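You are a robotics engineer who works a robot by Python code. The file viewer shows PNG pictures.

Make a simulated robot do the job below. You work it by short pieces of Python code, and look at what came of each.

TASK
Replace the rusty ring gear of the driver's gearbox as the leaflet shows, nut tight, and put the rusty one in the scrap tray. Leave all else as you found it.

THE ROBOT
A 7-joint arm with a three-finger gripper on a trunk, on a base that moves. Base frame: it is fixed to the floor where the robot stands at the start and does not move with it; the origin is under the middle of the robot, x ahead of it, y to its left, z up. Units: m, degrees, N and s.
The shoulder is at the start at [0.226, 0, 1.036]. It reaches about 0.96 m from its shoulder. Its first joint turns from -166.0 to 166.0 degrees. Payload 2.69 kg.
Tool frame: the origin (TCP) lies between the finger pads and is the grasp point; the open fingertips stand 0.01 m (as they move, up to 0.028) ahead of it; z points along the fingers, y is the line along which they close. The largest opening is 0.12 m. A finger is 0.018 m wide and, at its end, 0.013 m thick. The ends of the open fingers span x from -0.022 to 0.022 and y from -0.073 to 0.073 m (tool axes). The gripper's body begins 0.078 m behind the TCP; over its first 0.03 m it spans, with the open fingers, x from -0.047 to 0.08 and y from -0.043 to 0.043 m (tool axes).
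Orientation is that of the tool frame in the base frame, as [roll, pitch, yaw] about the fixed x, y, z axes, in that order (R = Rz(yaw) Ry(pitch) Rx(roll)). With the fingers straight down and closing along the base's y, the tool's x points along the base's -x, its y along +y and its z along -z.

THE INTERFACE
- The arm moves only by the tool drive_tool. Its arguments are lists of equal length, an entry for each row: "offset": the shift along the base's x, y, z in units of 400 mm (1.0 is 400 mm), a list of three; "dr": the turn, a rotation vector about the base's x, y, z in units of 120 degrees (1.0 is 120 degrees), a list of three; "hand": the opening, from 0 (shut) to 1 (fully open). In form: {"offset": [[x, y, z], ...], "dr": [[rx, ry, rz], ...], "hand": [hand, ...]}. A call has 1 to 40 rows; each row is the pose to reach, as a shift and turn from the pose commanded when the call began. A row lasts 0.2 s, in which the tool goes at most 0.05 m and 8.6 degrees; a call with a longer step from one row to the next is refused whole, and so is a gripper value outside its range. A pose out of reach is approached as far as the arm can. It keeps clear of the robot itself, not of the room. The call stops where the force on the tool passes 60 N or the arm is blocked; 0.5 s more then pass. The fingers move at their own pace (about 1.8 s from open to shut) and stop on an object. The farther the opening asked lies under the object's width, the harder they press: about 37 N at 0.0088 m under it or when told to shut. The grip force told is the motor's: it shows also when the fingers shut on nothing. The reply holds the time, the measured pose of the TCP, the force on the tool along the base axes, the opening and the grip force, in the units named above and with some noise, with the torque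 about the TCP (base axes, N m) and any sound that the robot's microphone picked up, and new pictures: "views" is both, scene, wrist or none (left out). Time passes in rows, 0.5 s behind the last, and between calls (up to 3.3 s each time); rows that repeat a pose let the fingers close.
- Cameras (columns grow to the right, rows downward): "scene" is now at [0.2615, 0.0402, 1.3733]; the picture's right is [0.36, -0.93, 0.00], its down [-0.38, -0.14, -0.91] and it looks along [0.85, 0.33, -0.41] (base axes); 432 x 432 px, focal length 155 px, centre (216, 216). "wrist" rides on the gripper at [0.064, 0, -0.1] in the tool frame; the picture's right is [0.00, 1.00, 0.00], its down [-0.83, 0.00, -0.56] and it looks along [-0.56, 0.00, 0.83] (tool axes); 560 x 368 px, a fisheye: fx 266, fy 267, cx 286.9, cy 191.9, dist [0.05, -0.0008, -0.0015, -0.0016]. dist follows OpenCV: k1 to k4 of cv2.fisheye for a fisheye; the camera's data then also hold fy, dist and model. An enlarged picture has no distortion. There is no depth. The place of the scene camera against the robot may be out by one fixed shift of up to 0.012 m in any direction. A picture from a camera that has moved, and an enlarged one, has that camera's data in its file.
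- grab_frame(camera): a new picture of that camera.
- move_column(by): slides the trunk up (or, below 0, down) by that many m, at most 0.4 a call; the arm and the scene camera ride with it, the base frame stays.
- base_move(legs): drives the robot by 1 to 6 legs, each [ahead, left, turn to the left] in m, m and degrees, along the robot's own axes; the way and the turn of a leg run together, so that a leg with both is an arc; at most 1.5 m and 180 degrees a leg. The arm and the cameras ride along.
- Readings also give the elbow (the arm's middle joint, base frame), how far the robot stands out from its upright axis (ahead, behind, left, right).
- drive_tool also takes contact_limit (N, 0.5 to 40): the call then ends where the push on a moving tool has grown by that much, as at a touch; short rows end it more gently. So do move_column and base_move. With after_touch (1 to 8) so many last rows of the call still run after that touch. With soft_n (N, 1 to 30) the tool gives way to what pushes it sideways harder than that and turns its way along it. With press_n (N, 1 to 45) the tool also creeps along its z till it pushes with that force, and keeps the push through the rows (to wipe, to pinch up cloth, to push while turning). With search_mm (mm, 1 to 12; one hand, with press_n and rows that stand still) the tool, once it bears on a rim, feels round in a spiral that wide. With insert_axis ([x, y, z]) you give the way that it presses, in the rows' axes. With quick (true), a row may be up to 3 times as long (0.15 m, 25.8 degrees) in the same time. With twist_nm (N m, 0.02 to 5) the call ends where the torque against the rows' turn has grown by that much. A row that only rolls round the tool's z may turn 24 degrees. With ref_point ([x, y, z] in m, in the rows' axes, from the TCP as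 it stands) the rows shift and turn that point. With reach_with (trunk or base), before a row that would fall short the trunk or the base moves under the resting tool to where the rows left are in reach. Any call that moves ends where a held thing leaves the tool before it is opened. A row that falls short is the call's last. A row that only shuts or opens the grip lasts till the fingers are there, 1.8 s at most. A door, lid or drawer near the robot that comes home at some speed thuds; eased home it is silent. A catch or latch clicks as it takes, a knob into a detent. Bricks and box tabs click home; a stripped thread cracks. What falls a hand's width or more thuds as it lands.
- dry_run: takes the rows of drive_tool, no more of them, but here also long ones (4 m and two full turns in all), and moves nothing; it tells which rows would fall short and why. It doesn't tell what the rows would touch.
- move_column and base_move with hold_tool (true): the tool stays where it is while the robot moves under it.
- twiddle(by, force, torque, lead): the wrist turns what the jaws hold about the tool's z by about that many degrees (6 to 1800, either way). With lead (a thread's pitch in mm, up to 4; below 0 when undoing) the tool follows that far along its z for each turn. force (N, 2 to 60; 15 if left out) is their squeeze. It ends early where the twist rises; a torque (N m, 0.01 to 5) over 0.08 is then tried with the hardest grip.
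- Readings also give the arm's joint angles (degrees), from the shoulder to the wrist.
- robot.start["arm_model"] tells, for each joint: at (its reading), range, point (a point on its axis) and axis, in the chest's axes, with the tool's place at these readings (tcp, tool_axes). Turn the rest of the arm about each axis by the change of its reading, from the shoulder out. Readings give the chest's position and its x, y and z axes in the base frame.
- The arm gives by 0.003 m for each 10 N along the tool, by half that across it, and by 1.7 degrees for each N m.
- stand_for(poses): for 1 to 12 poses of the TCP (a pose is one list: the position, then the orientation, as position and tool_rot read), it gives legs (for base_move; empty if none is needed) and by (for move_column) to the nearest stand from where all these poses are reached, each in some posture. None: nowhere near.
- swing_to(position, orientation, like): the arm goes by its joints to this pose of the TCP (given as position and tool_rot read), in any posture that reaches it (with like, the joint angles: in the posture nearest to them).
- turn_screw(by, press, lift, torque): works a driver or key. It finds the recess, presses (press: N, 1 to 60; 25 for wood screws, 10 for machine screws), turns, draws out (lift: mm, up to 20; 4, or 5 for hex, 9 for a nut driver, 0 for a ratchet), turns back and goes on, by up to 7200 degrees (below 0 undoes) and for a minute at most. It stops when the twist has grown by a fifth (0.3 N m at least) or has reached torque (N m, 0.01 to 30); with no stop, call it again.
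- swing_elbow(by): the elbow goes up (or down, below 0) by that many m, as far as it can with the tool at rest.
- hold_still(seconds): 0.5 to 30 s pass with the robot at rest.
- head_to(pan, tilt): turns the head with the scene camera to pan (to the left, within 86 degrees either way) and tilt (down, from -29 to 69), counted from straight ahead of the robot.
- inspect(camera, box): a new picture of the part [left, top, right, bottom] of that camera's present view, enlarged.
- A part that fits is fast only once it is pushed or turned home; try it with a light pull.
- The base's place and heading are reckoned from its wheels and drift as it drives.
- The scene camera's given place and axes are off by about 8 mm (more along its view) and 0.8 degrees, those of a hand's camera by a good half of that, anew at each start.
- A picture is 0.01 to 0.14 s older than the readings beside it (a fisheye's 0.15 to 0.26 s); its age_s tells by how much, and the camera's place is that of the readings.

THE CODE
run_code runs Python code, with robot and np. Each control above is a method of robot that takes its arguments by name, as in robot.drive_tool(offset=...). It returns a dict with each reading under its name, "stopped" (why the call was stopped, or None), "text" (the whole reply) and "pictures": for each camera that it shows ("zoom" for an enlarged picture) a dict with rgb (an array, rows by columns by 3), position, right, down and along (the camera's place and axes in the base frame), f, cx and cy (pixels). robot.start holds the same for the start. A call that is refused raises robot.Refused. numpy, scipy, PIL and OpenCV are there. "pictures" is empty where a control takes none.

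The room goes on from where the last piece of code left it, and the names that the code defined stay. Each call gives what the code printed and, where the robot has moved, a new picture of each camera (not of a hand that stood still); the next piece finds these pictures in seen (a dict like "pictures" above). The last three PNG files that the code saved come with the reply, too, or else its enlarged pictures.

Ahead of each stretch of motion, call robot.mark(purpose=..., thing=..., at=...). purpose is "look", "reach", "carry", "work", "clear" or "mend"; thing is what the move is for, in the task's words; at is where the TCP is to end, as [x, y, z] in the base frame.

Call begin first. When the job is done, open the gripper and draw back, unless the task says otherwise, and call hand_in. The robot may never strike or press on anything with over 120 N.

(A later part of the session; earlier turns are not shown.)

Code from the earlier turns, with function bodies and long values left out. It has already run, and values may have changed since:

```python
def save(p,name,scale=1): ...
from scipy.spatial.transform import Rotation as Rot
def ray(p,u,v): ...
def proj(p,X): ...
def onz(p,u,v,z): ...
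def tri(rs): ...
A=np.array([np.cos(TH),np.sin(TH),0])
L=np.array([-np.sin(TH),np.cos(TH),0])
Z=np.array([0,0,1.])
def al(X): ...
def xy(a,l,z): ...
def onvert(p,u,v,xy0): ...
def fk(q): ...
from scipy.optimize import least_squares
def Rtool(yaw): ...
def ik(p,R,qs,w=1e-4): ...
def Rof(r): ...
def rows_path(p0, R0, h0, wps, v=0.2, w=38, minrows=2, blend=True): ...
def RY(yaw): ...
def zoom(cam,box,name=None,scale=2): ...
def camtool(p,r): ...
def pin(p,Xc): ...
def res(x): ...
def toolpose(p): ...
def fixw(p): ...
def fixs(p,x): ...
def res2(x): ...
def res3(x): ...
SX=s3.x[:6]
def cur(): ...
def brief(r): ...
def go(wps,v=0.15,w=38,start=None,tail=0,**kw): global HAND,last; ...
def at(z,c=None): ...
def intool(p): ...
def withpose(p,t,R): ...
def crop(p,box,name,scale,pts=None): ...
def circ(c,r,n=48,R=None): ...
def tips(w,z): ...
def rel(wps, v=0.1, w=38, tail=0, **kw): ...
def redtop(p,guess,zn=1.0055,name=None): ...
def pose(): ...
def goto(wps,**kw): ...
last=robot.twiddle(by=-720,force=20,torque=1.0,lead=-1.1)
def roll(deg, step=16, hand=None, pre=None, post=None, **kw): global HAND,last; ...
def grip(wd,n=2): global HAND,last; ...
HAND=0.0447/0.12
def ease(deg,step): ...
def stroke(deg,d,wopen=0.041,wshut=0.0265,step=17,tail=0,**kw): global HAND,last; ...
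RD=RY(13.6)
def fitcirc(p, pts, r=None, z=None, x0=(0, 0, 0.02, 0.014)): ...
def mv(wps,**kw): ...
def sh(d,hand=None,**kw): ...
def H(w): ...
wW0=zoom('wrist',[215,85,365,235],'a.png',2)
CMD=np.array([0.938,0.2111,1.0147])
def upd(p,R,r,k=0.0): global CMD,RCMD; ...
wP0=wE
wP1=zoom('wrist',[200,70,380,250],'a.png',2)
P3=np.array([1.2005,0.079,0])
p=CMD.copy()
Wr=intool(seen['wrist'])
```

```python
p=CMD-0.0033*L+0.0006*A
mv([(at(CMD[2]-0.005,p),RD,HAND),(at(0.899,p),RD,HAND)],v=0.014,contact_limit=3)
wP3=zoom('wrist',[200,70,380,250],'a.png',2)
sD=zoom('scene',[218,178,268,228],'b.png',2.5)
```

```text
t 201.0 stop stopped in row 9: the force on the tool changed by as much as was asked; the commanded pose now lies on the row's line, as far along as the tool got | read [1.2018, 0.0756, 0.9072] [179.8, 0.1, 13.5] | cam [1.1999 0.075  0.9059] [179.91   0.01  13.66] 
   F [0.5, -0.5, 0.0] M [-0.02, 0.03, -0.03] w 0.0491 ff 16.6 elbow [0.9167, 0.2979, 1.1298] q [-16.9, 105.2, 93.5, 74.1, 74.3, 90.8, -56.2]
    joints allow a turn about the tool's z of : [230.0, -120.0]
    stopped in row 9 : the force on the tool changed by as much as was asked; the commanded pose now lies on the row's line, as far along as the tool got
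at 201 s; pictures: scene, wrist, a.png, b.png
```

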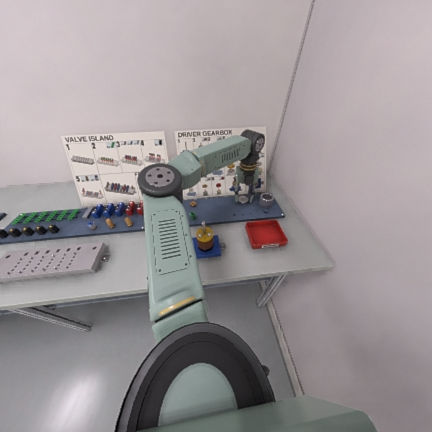

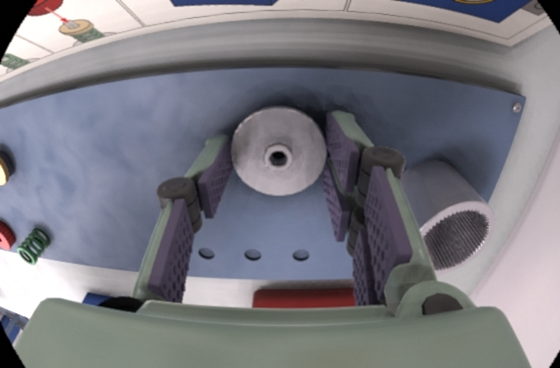

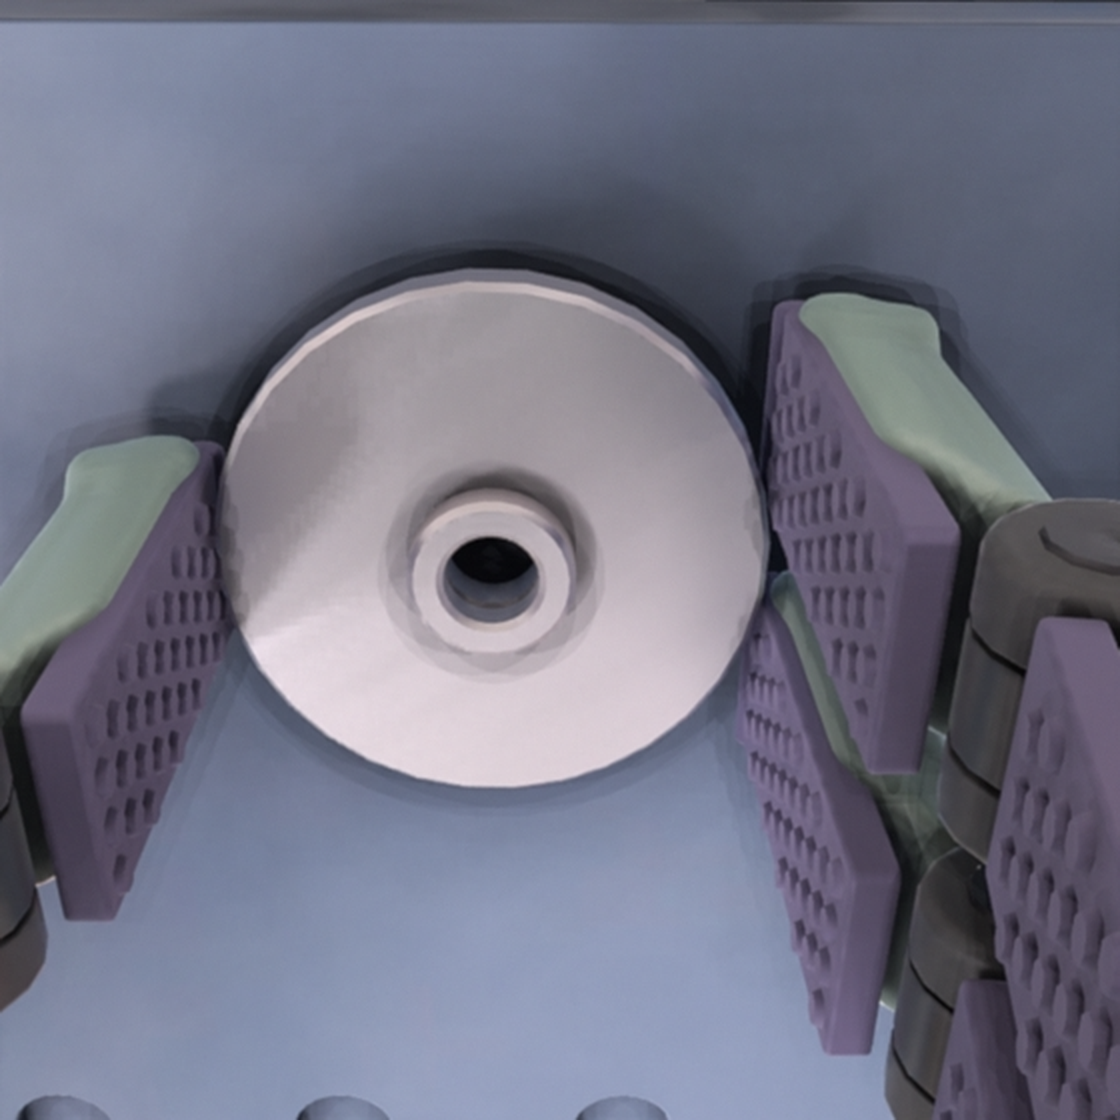

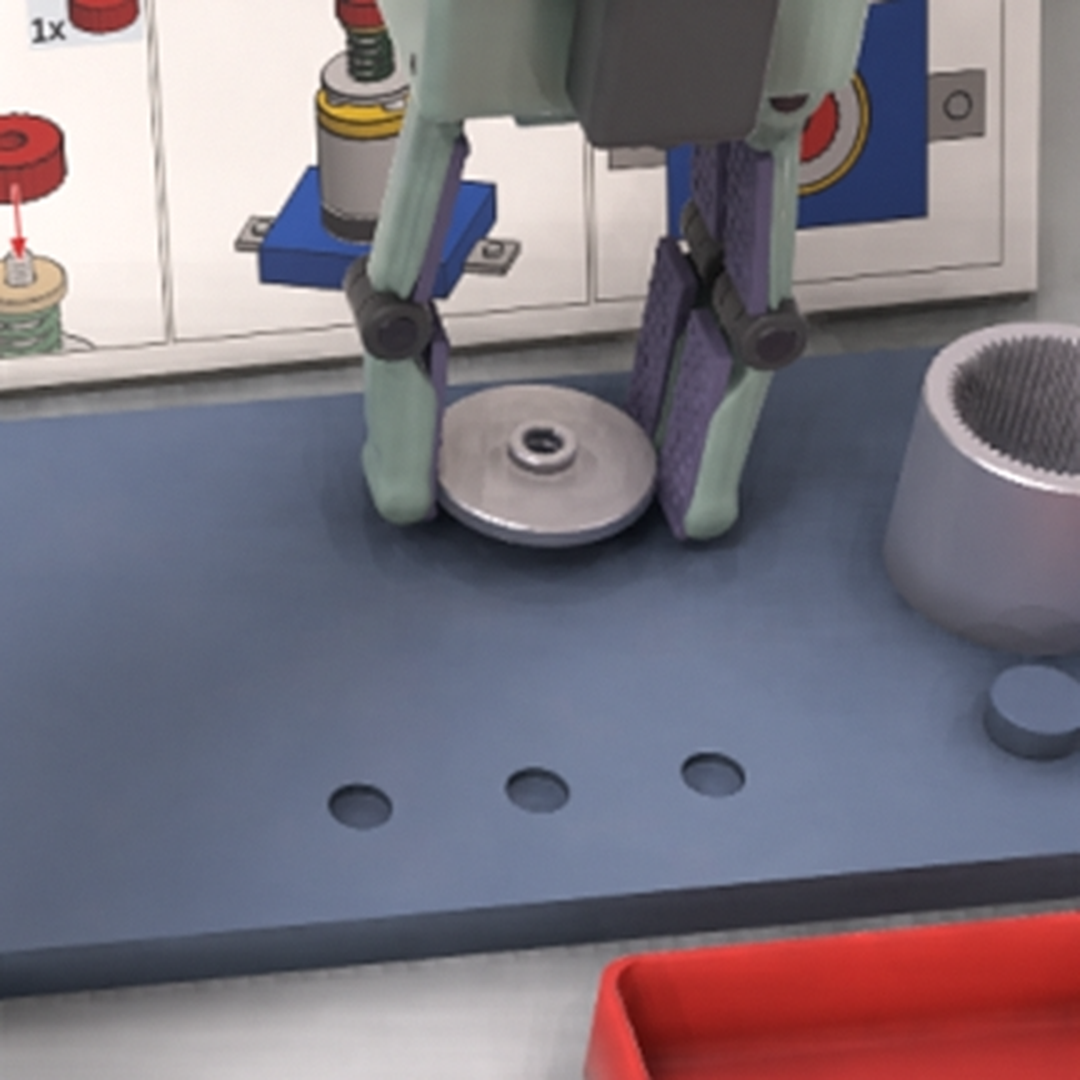

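```python
robot.mark(purpose='clear',thing='pressure plate',at=at(0.95,CMD).tolist())
grip(0.061,n=1); PP=CMD.copy(); RPplace=dict(last)
wPrel=zoom('wrist',[200,70,380,250],'c.png',1)
p=CMD.copy(); G=np.array([0.9365,0.2100,0])
robot.mark(purpose='reach',thing='yellow ball disc',at=at(0.969).tolist())
mv([(at(0.95,p),RD,HAND),(at(1.02,p+0.45*(G-p)),RD,H(0.068)),(at(1.046,p+0.85*(G-p)),RD,H(0.068)),(at(1.034),RD,H(0.068)),(at(0.971),RD,H(0.068))],v=0.16,tail=2)
wE=zoom('wrist',[195,70,375,250],'a.png',2)
sD=zoom('scene',[180,205,230,255],'b.png',2.5)
```

```text
t 201.6 stop None | read [1.2018, 0.0746, 0.9071] [179.8, 0.1, 13.5] | cam [1.2021 0.0748 0.9068] [179.8    0.06  13.55] 
   F [0.1, 0.7, -0.8] M [0.0, -0.01, -0.02] w 0.0605 ff 0.1 elbow [0.9167, 0.2979, 1.1298] q [-16.8, 105.2, 93.6, 74.1, 74.3, 90.8, -56.3]
    mean force : [-0.07, -0.16, -0.1]
    joints allow a turn about the tool's z of : [230.0, -120.0]
t 205.3 stop None | read [0.9357, 0.2084, 0.9691] [179.7, 0.2, 13.5] | cam [0.9353 0.2081 0.97  ] [179.75   0.14  13.64] 
   F [0.5, 0.5, 0.1] M [0.02, -0.02, -0.02] w 0.0677 ff 0.2 elbow [0.6942, 0.4749, 1.1537] q [-64.9, 107.0, 68.6, 127.3, 63.2, 95.6, -66.3]
    mean force : [0.19, -0.01, -0.33]
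    joints allow a turn about the tool's z of : [240.0, -70.0]
at 205 s; pictures: scene, wrist, c.png, a.png, b.png
```

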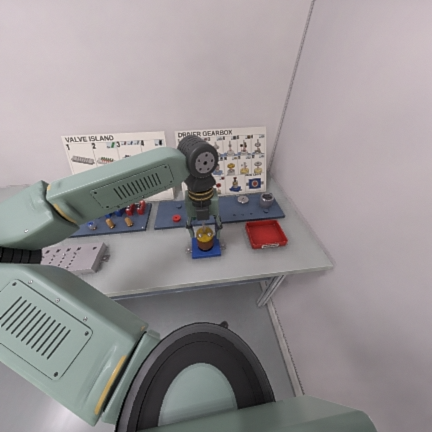

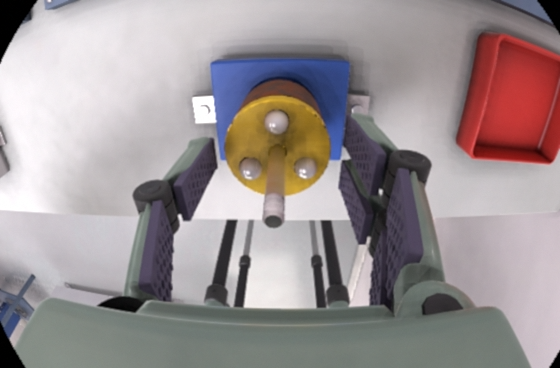

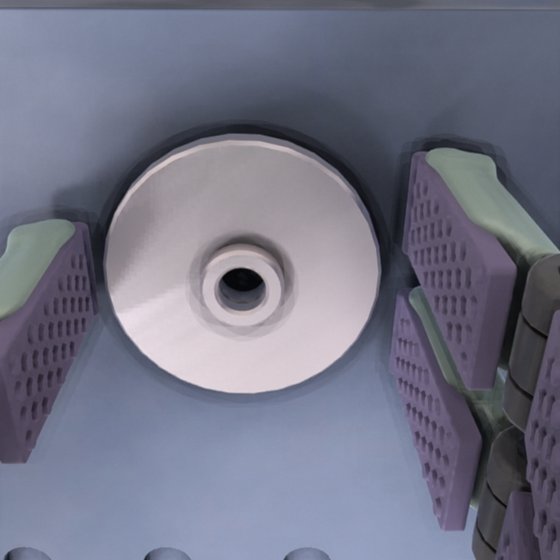

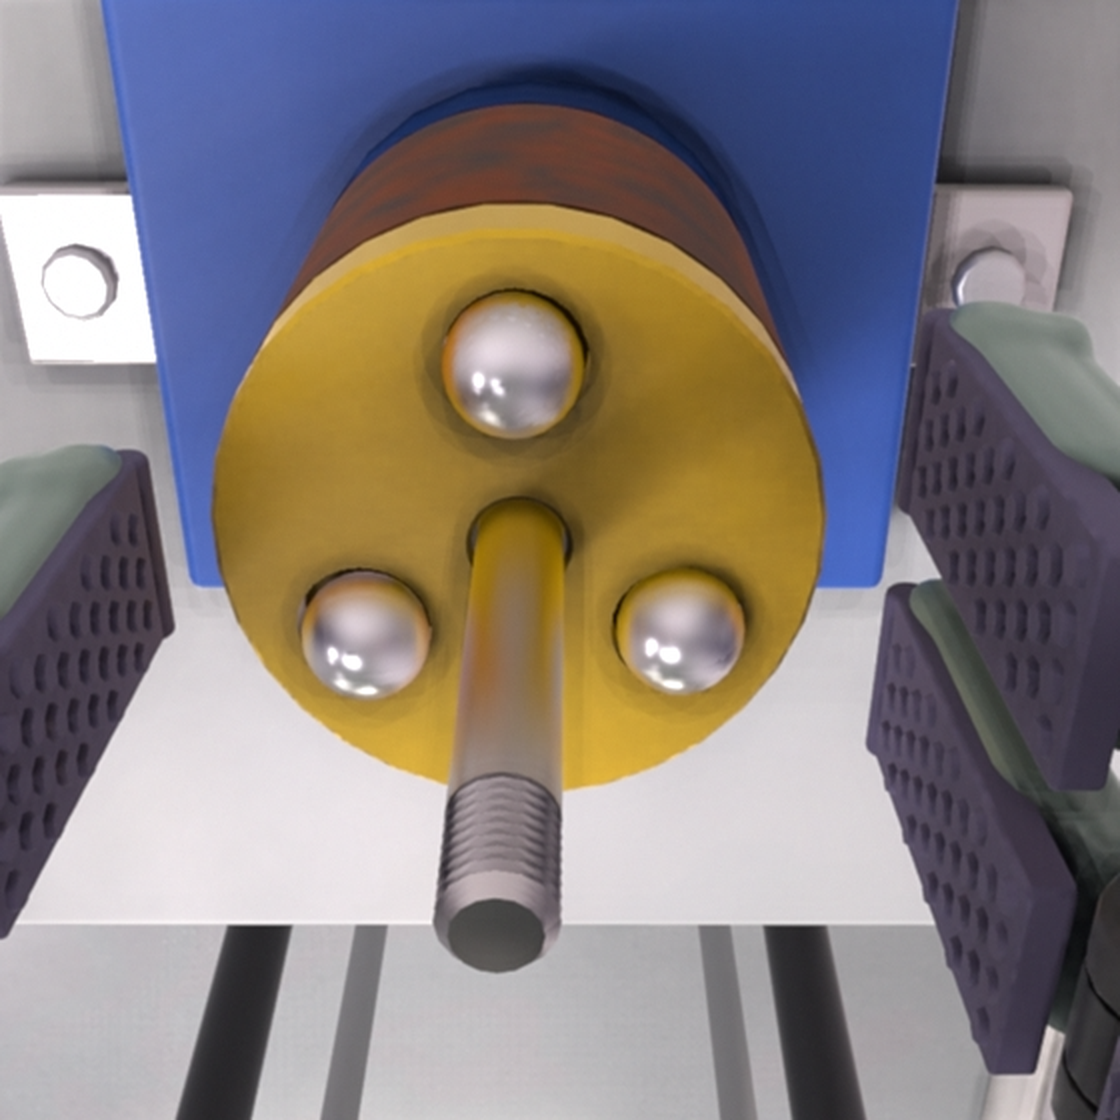

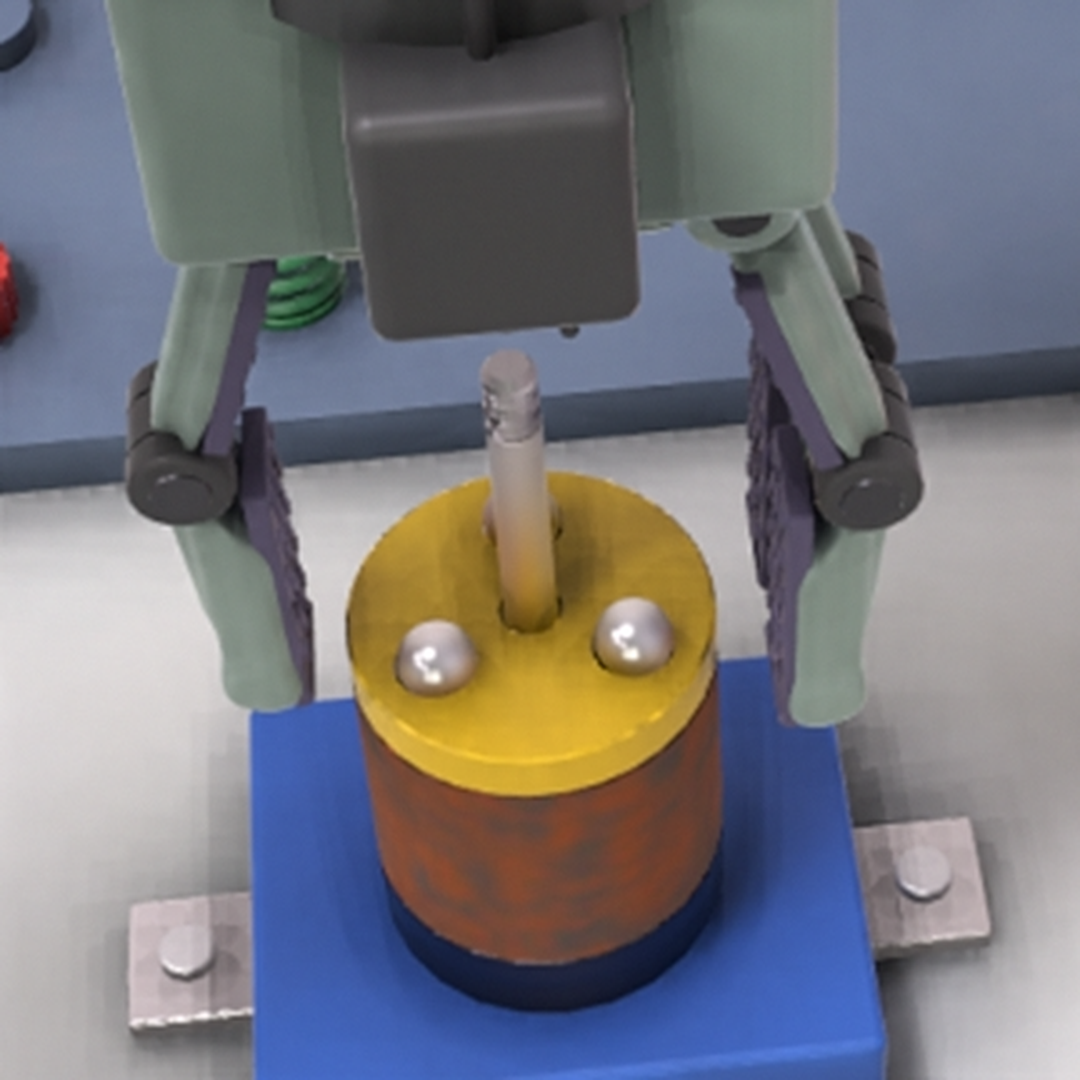

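```python
wt=intool(wE); wY0=wE
pts=np.array([(213,510),(826,510),(520,228),(300,700),(740,710),(430,777),(610,785)])/2
for z in [0.019,0.021,0.023]:
    print(z,fitcirc(wt,pts,z=z,x0=(0,0,0.02,0.027)),onz(wt,497/2,935/2,z-0.0528))
# gearbox frame: origin shaft top, x=A', y right, z down
GB={'top':(0,0,0),'bL':(0,-0.0615,0.1345),'bR':(0,0.0615,0.1345)}
def gbpose(p,obs,s=2,prior=0.25):
    q=intool(p)
    def f(x):
        R=Rot.from_rotvec(x[3:]); out=[]
        for k,uv in obs.items(): out+=list((proj(q,x[:3]+R.apply(GB[k]))[0]-np.array(uv)/s)/0.7)
        return np.r_[out,np.degrees(x[3:5])/prior,np.degrees(x[5])/20]
    r=least_squares(f,[0,0,0.0,0,0,0],x_scale=0.001); return r.x[:3],np.degrees(r.x[3:]),np.abs(f(r.x)).max()
print(gbpose(wP0,{'top':(503,830),'bL':(89,271),'bR':(948,275)}))
print(gbpose(wP1,{'top':(472,845),'bL':(69,268),'bR':(941,273)}))
print(gbpose(wY0,{'top':(497,935),'bL':(78,282),'bR':(992,285)}))
print(gbpose(wW0,{'top':(482,630),'bL':(35,131),'bR':(983,147)}))
q=fixs(sD,SX)
for zt in [0.969,0.971]:
    print(zt,(proj(q,np.array([0.937,0.2099,zt])+RD.apply(tips(0.0677,0.0248)))*2.5)[[1,5]])
print(proj(q,np.array([0.937,0.2099,1.0029]))*2.5)
```

```text
0.019 (array([ 0.0033, -0.0004,  0.019 ,  0.0268]), np.float64(0.33552799606618655)) [ 0.0026 -0.0002 -0.0338]
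0.021 (array([ 0.0023, -0.0004,  0.021 ,  0.0272]), np.float64(0.3410683796274995)) [ 0.0009 -0.0003 -0.0318]
0.023 (array([ 0.0014, -0.0005,  0.023 ,  0.0277]), np.float64(0.3466087269624468)) [-0.0007 -0.0004 -0.0298]
(array([-0.0007,  0.0018, -0.0186]), array([0.2767, 0.3127, 0.151 ]), np.float64(1.2506958870033165))
(array([ 0.0003, -0.0002, -0.0217]), array([0.2278, 0.3833, 0.1967]), np.float64(1.5330089609710624))
(array([ 0.0016, -0.0003, -0.0325]), array([0.301 , 0.3605, 0.0816]), np.float64(1.4420230978273765))
(array([-0.0008,  0.0005,  0.011 ]), array([-0.0157, -0.0092,  0.744 ]), np.float64(0.06284462895486465))
0.969 [[308.2248 702.2903]
 [776.5424 725.0183]]
0.971 [[306.7774 693.9266]
 [776.4405 716.6593]]
[[509.1128 363.8311]]
at 205 s; pictures: none, as the robot has not moved
```

```python
sh(0.0005*L+0.0018*A-0.0008*Z,H(0.061),v=0.015)
grip(0.0495)
wY1=zoom('wrist',[195,70,375,250],'c.png',2); RY0=dict(last); CY0=CMD.copy()
robot.mark(purpose='carry',thing='yellow ball disc',at=at(1.04).tolist())
sh(0.012*Z,v=0.02,contact_limit=8)
wE=zoom('wrist',[195,70,375,250],'a.png',2)
sD=zoom('scene',[180,205,230,255],'b.png',2.5)
```

```text
t 206.0 stop None | read [0.938, 0.2084, 0.9699] [179.7, 0.2, 13.5] | cam [0.9377 0.2086 0.9691] [179.75   0.07  13.63] 
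   F [-0.4, -0.3, -0.6] M [-0.01, 0.03, -0.05] w 0.0605 ff 0.1 elbow [0.6938, 0.4746, 1.1528] q [-64.8, 107.0, 68.8, 126.9, 63.4, 95.7, -66.0]
    joints allow a turn about the tool's z of : [240.0, -70.0]
t 207.0 stop None | read [0.938, 0.2088, 0.9699] [179.8, -0.3, 13.3] | cam [0.9382 0.2097 0.9697] [179.85  -0.45  13.6 ] 
   F [0.8, 0.4, 0.0] M [0.01, 0.0, -0.04] w 0.0552 ff 18.0 elbow [0.6945, 0.4781, 1.1539] q [-65.0, 107.0, 68.7, 127.2, 63.7, 95.4, -66.1]
    mean force : [-0.05, 0.41, 0.22]
    joints allow a turn about the tool's z of : [240.0, -70.0]
t 208.4 stop None | read [0.9387, 0.2112, 0.9816] [179.7, -0.3, 13.3] | cam [0.9369 0.2101 0.9818] [179.83  -0.39  13.59] 
   F [-0.8, -0.5, -0.2] M [-0.03, 0.02, 0.04] w 0.0552 ff 17.2 elbow [0.6903, 0.4723, 1.1588] q [-65.1, 107.7, 67.3, 126.2, 62.4, 96.3, -65.7]
    joints allow a turn about the tool's z of : [240.0, -60.0]
at 208 s; pictures: scene, wrist, c.png, a.png, b.png
```

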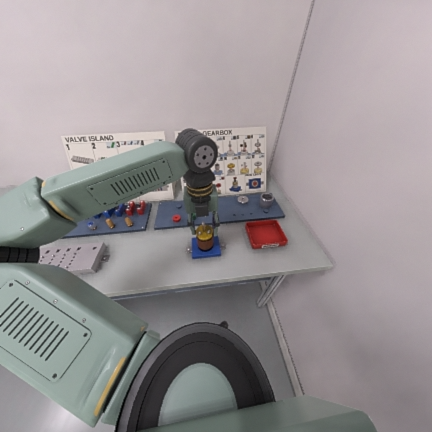

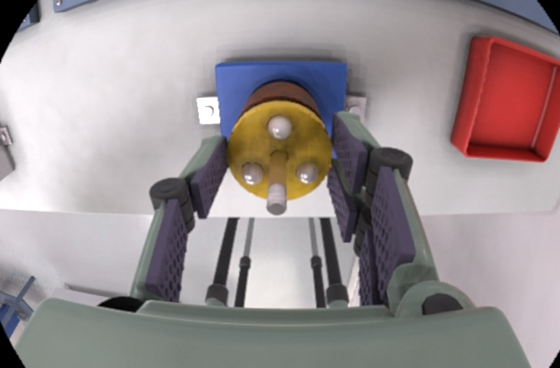

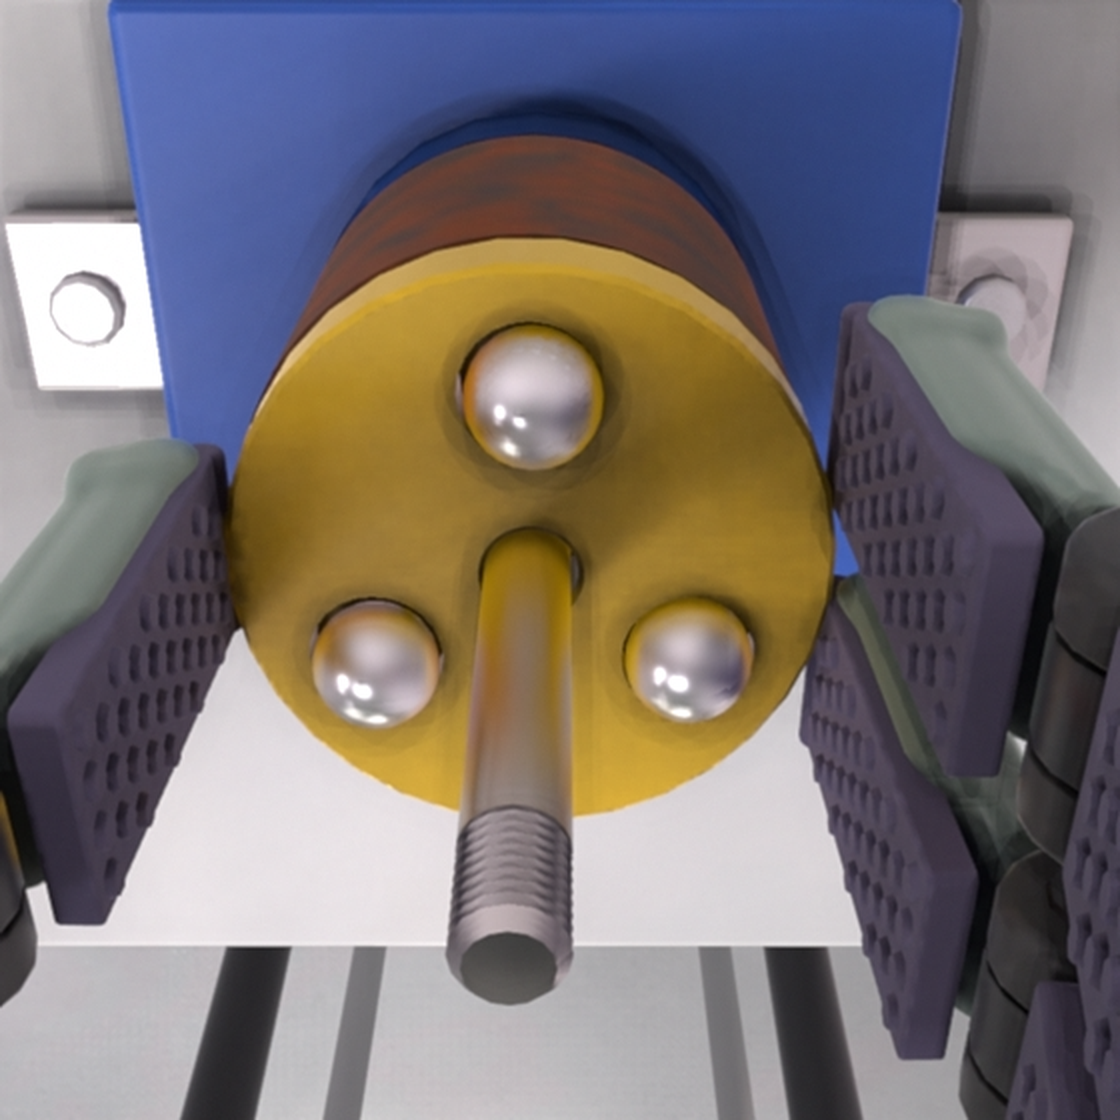

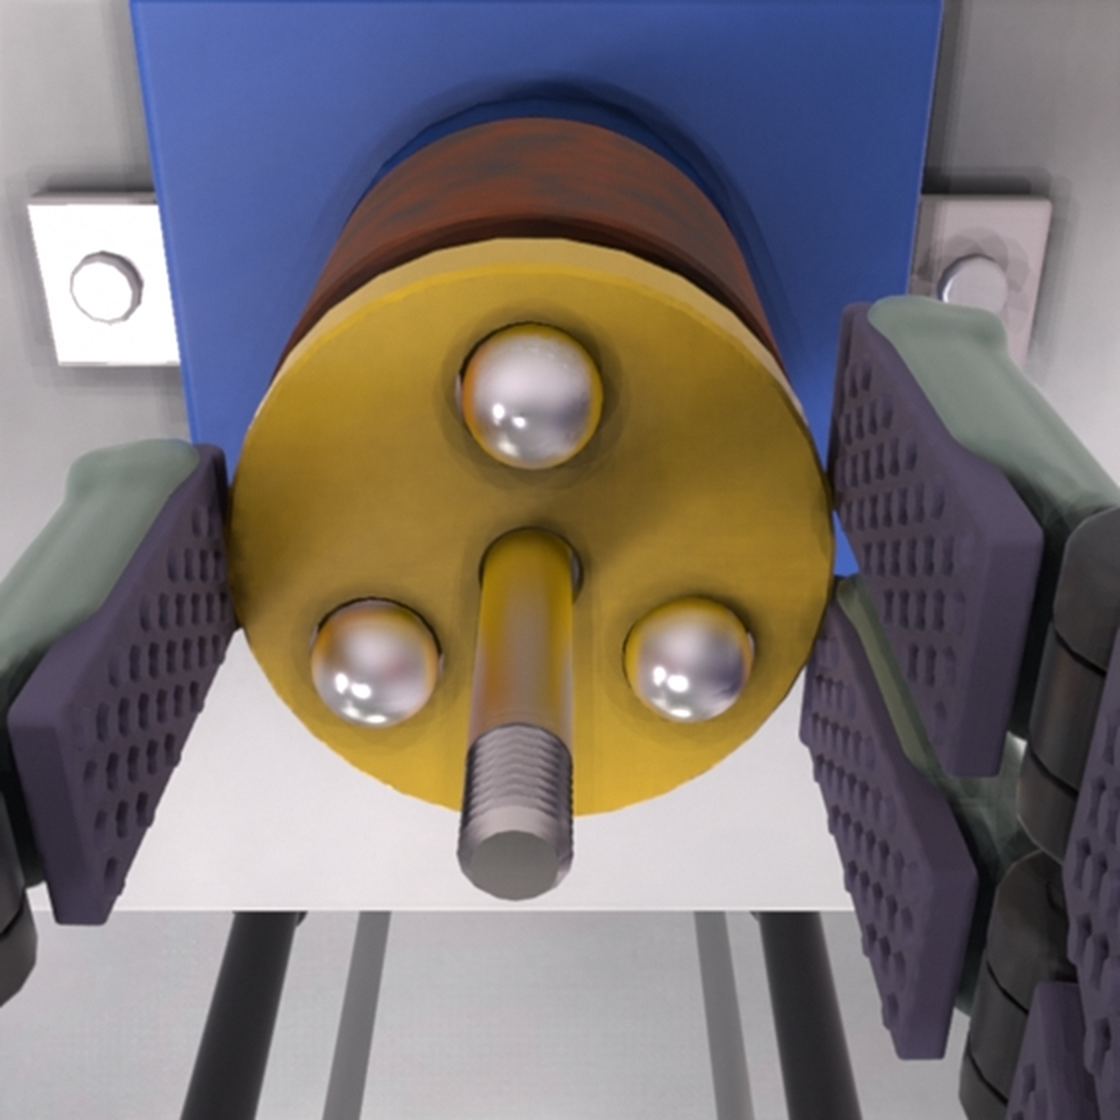

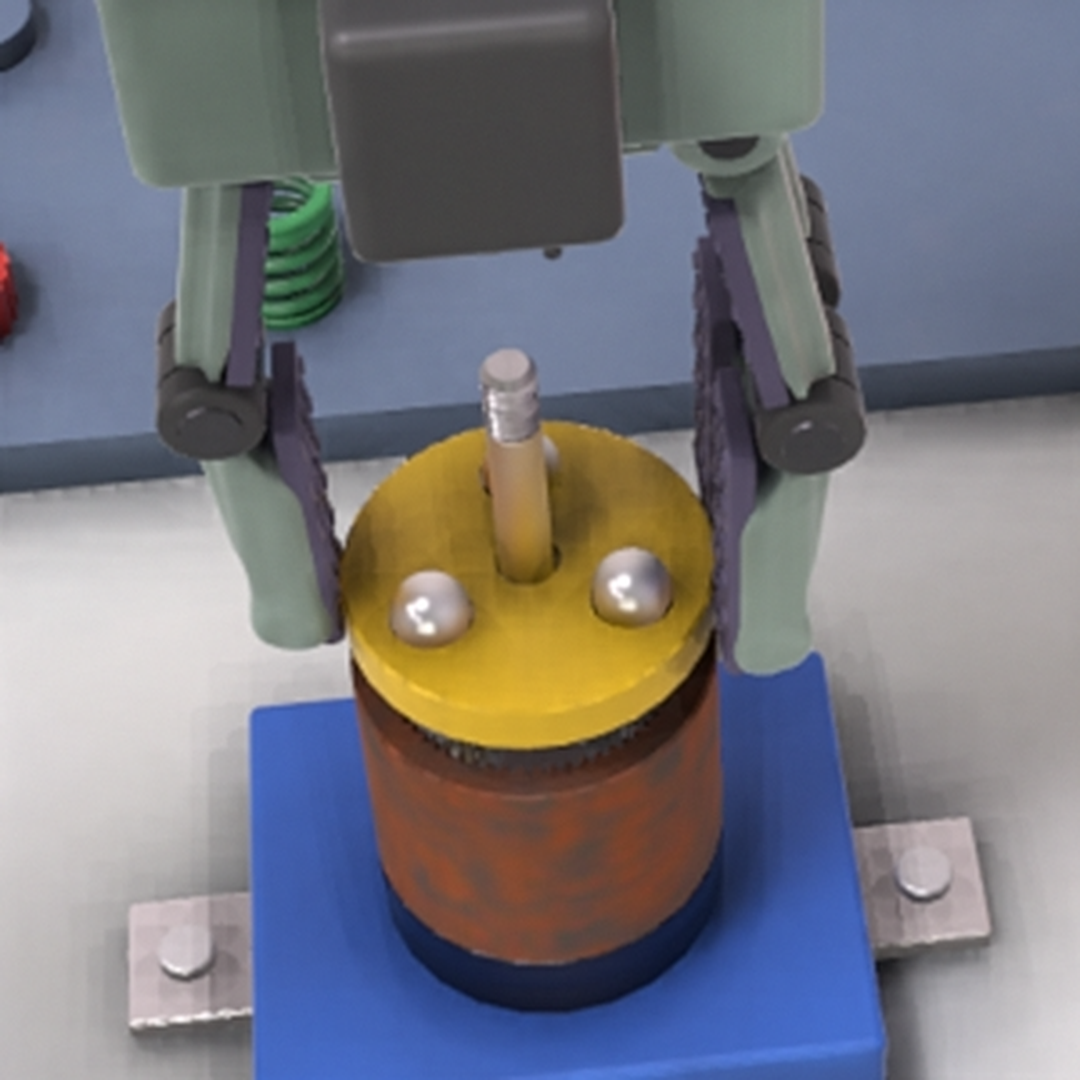

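```python
sh(0.060*Z+0.0002*L,v=0.025,contact_limit=8)
wY2=zoom('wrist',[195,50,375,230],'c.png',2); CY2=CMD.copy(); RY2=dict(last)
if not last['stopped']:
    PY=xy(1.118,-0.085,0); p=CMD.copy()
    robot.mark(purpose='carry',thing='yellow ball disc',at=at(0.9055,PY).tolist())
    mv([(at(1.044,p+0.25*(PY-p)),RD,HAND),(at(1.015,p+0.65*(PY-p)),RD,HAND),(at(0.96,p+0.95*(PY-p)),RD,HAND),(at(0.914,PY),RD,HAND)],v=0.10)
    sh([0,0,-0.016],v=0.01,contact_limit=3)
wY3=zoom('wrist',[195,70,375,250],'a.png',2)
sD=zoom('scene',[183,192,243,252],'b.png',2.5)
```

```text
t 211.8 stop None | read [0.9375, 0.2099, 1.0434] [179.7, -0.2, 13.2] | cam [0.938  0.2099 1.0418] [179.68  -0.3   13.6 ] 
   F [-0.2, 0.2, -0.1] M [0.03, 0.04, -0.01] w 0.0552 ff 17.8 elbow [0.6915, 0.4614, 1.1864] q [-64.7, 111.8, 61.0, 120.2, 56.2, 101.3, -64.1]
    joints allow a turn about the tool's z of : [240.0, -40.0]
t 215.0 stop None | read [1.1053, 0.1881, 0.9128] [179.7, -0.3, 13.3] | cam [1.1059 0.1868 0.9145] [179.66  -0.43  13.65] 
   F [0.2, 0.3, -0.5] M [0.01, 0.0, 0.0] w 0.0552 ff 18.3 elbow [0.824, 0.4143, 1.1313] q [-41.7, 104.6, 85.9, 99.3, 75.0, 91.2, -57.7]
    joints allow a turn about the tool's z of : [230.0, -120.0]
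t 217.2 stop stopped in row 9: the force on the tool changed by as much as was asked; the commanded pose now lies on the row's line, as far along as the tool got | read [1.104, 0.1889, 0.9043] [179.7, -0.3, 13.2] | cam [1.1042 0.1878 0.9042] [179.77  -0.41  13.62] 
   F [0.1, 0.3, 1.1] M [0.03, 0.01, -0.01] w 0.0552 ff 17.6 elbow [0.8236, 0.4178, 1.1251] q [-41.9, 104.1, 86.6, 99.9, 75.7, 90.5, -57.9]
    joints allow a turn about the tool's z of : [230.0, -120.0]
    stopped in row 9 : the force on the tool changed by as much as was asked; the commanded pose now lies on the row's line, as far along as the tool got
at 217 s; pictures: scene, wrist, c.png, a.png, b.png
```

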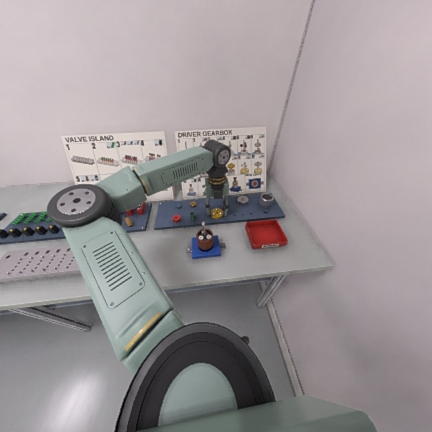

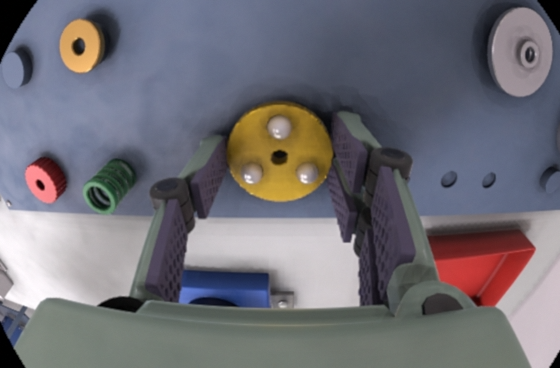

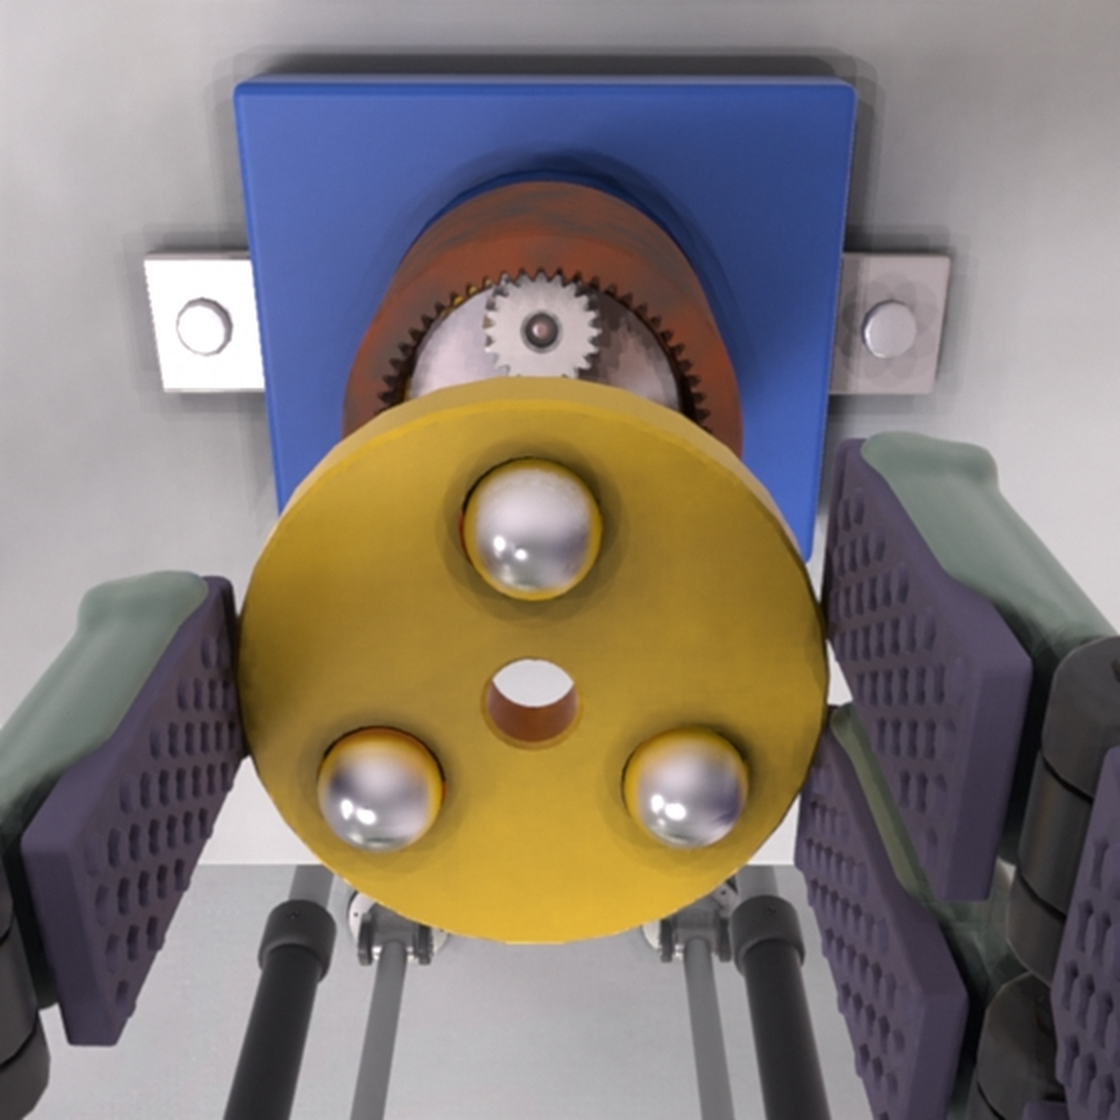

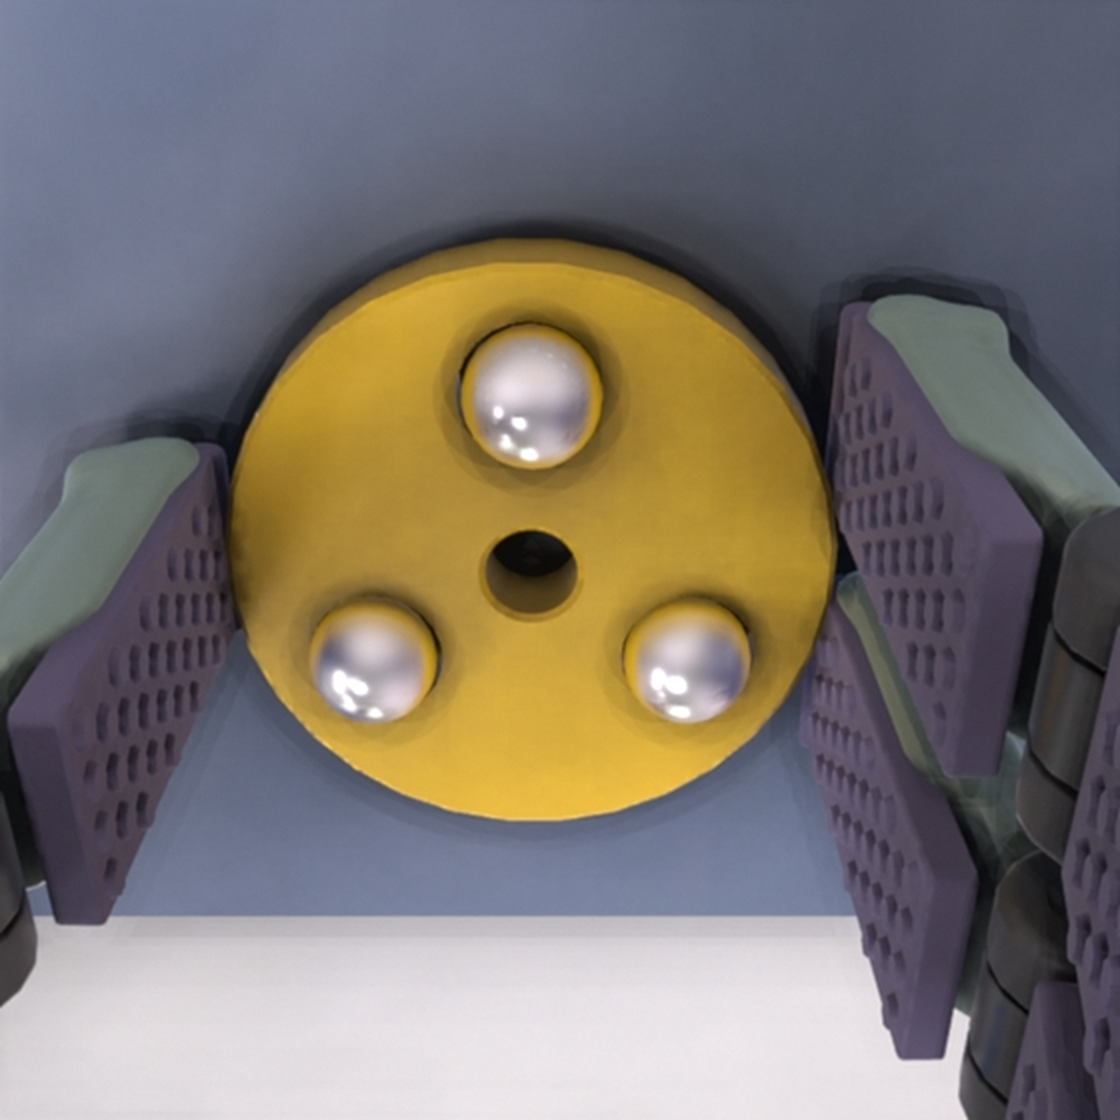

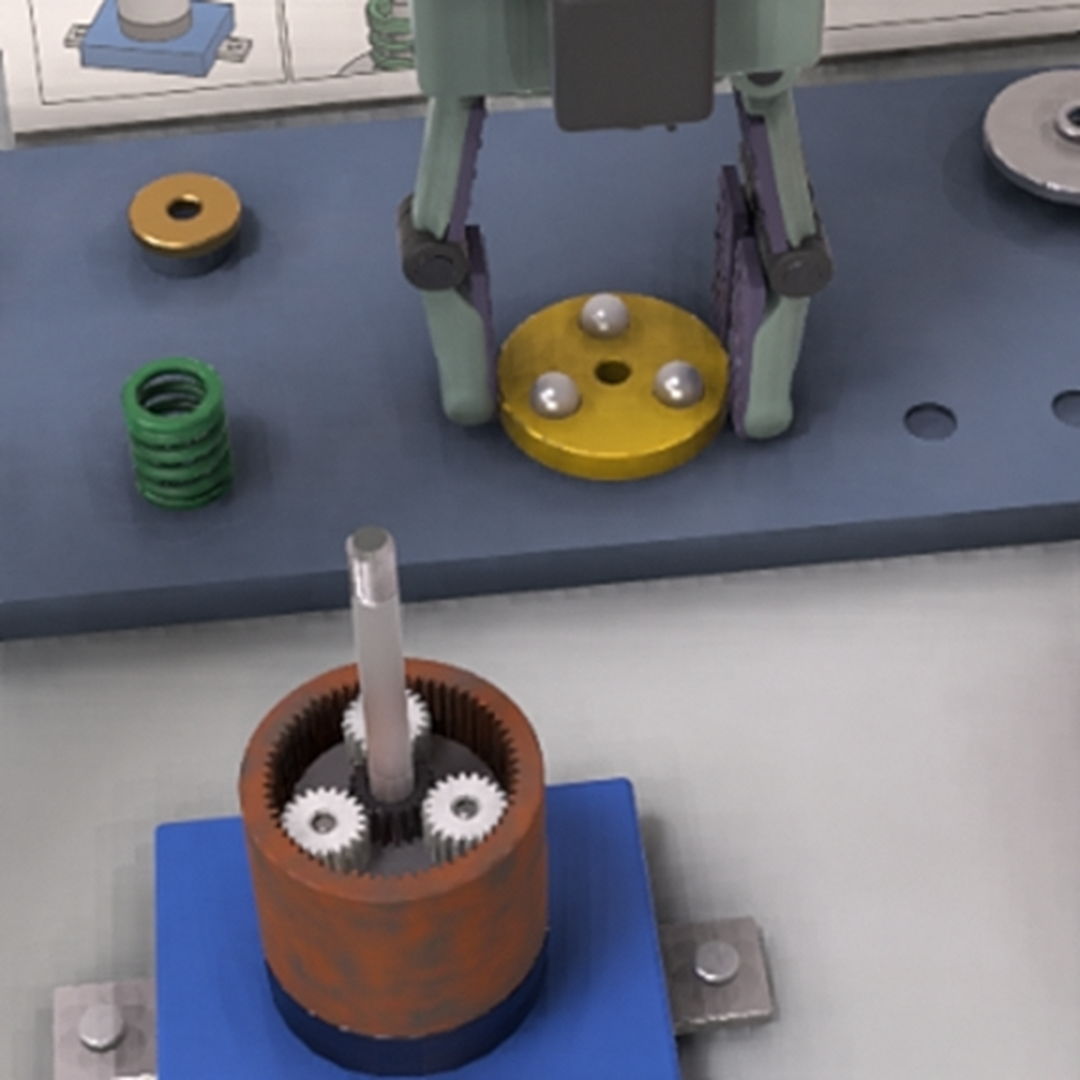

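```python
robot.mark(purpose='clear',thing='yellow ball disc',at=at(0.95,CMD).tolist())
grip(0.067,n=1); PY=CMD.copy(); RYplace=dict(last)
wYrel=zoom('wrist',[195,70,375,250],'c.png',1)
sG0=zoom('scene',[187,218,223,254])
p=CMD.copy(); G=np.array([0.9372,0.2107,0]); print(CY0,CY2)
robot.mark(purpose='reach',thing='rusty ring gear',at=at(0.947).tolist())
mv([(at(0.95,p),RD,HAND),(at(1.02,p+0.35*(G-p)),RD,H(0.068)),(at(1.044,p+0.8*(G-p)),RD,H(0.068)),(at(1.032),RD,H(0.068)),(at(0.947),RD,H(0.068))],v=0.15,tail=2)
wR0=zoom('wrist',[195,70,375,250],'a.png',2)
sD=zoom('scene',[180,210,230,260],'b.png',2.5)
```

```text
t 217.8 stop None | read [1.104, 0.1889, 0.9043] [179.7, -0.3, 13.2] | cam [1.1042 0.1878 0.9043] [179.79  -0.4   13.62] 
   F [-0.5, -1.2, 0.7] M [0.02, 0.0, -0.01] w 0.067 ff 0.1 elbow [0.8236, 0.4178, 1.1251] q [-41.9, 104.1, 86.6, 99.9, 75.7, 90.5, -57.9]
    mean force : [-0.05, 0.12, 0.31]
    joints allow a turn about the tool's z of : [230.0, -120.0]
[0.9381 0.2109 0.9702] [0.9381 0.2111 1.0422]
t 221.1 stop None | read [0.9376, 0.209, 0.9472] [179.8, 0.0, 13.4] | cam [0.9359 0.2075 0.9467] [179.89  -0.14  13.69] 
   F [0.0, -0.9, -0.2] M [0.0, 0.01, 0.01] w 0.067 ff 0.1 elbow [0.6955, 0.4766, 1.1481] q [-64.9, 106.6, 72.0, 128.7, 65.8, 92.8, -66.4]
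    mean force : [0.36, -0.03, -0.18]
    joints allow a turn about the tool's z of : [240.0, -80.0]
at 221 s; pictures: scene, wrist, c.png, a.png, b.png
```

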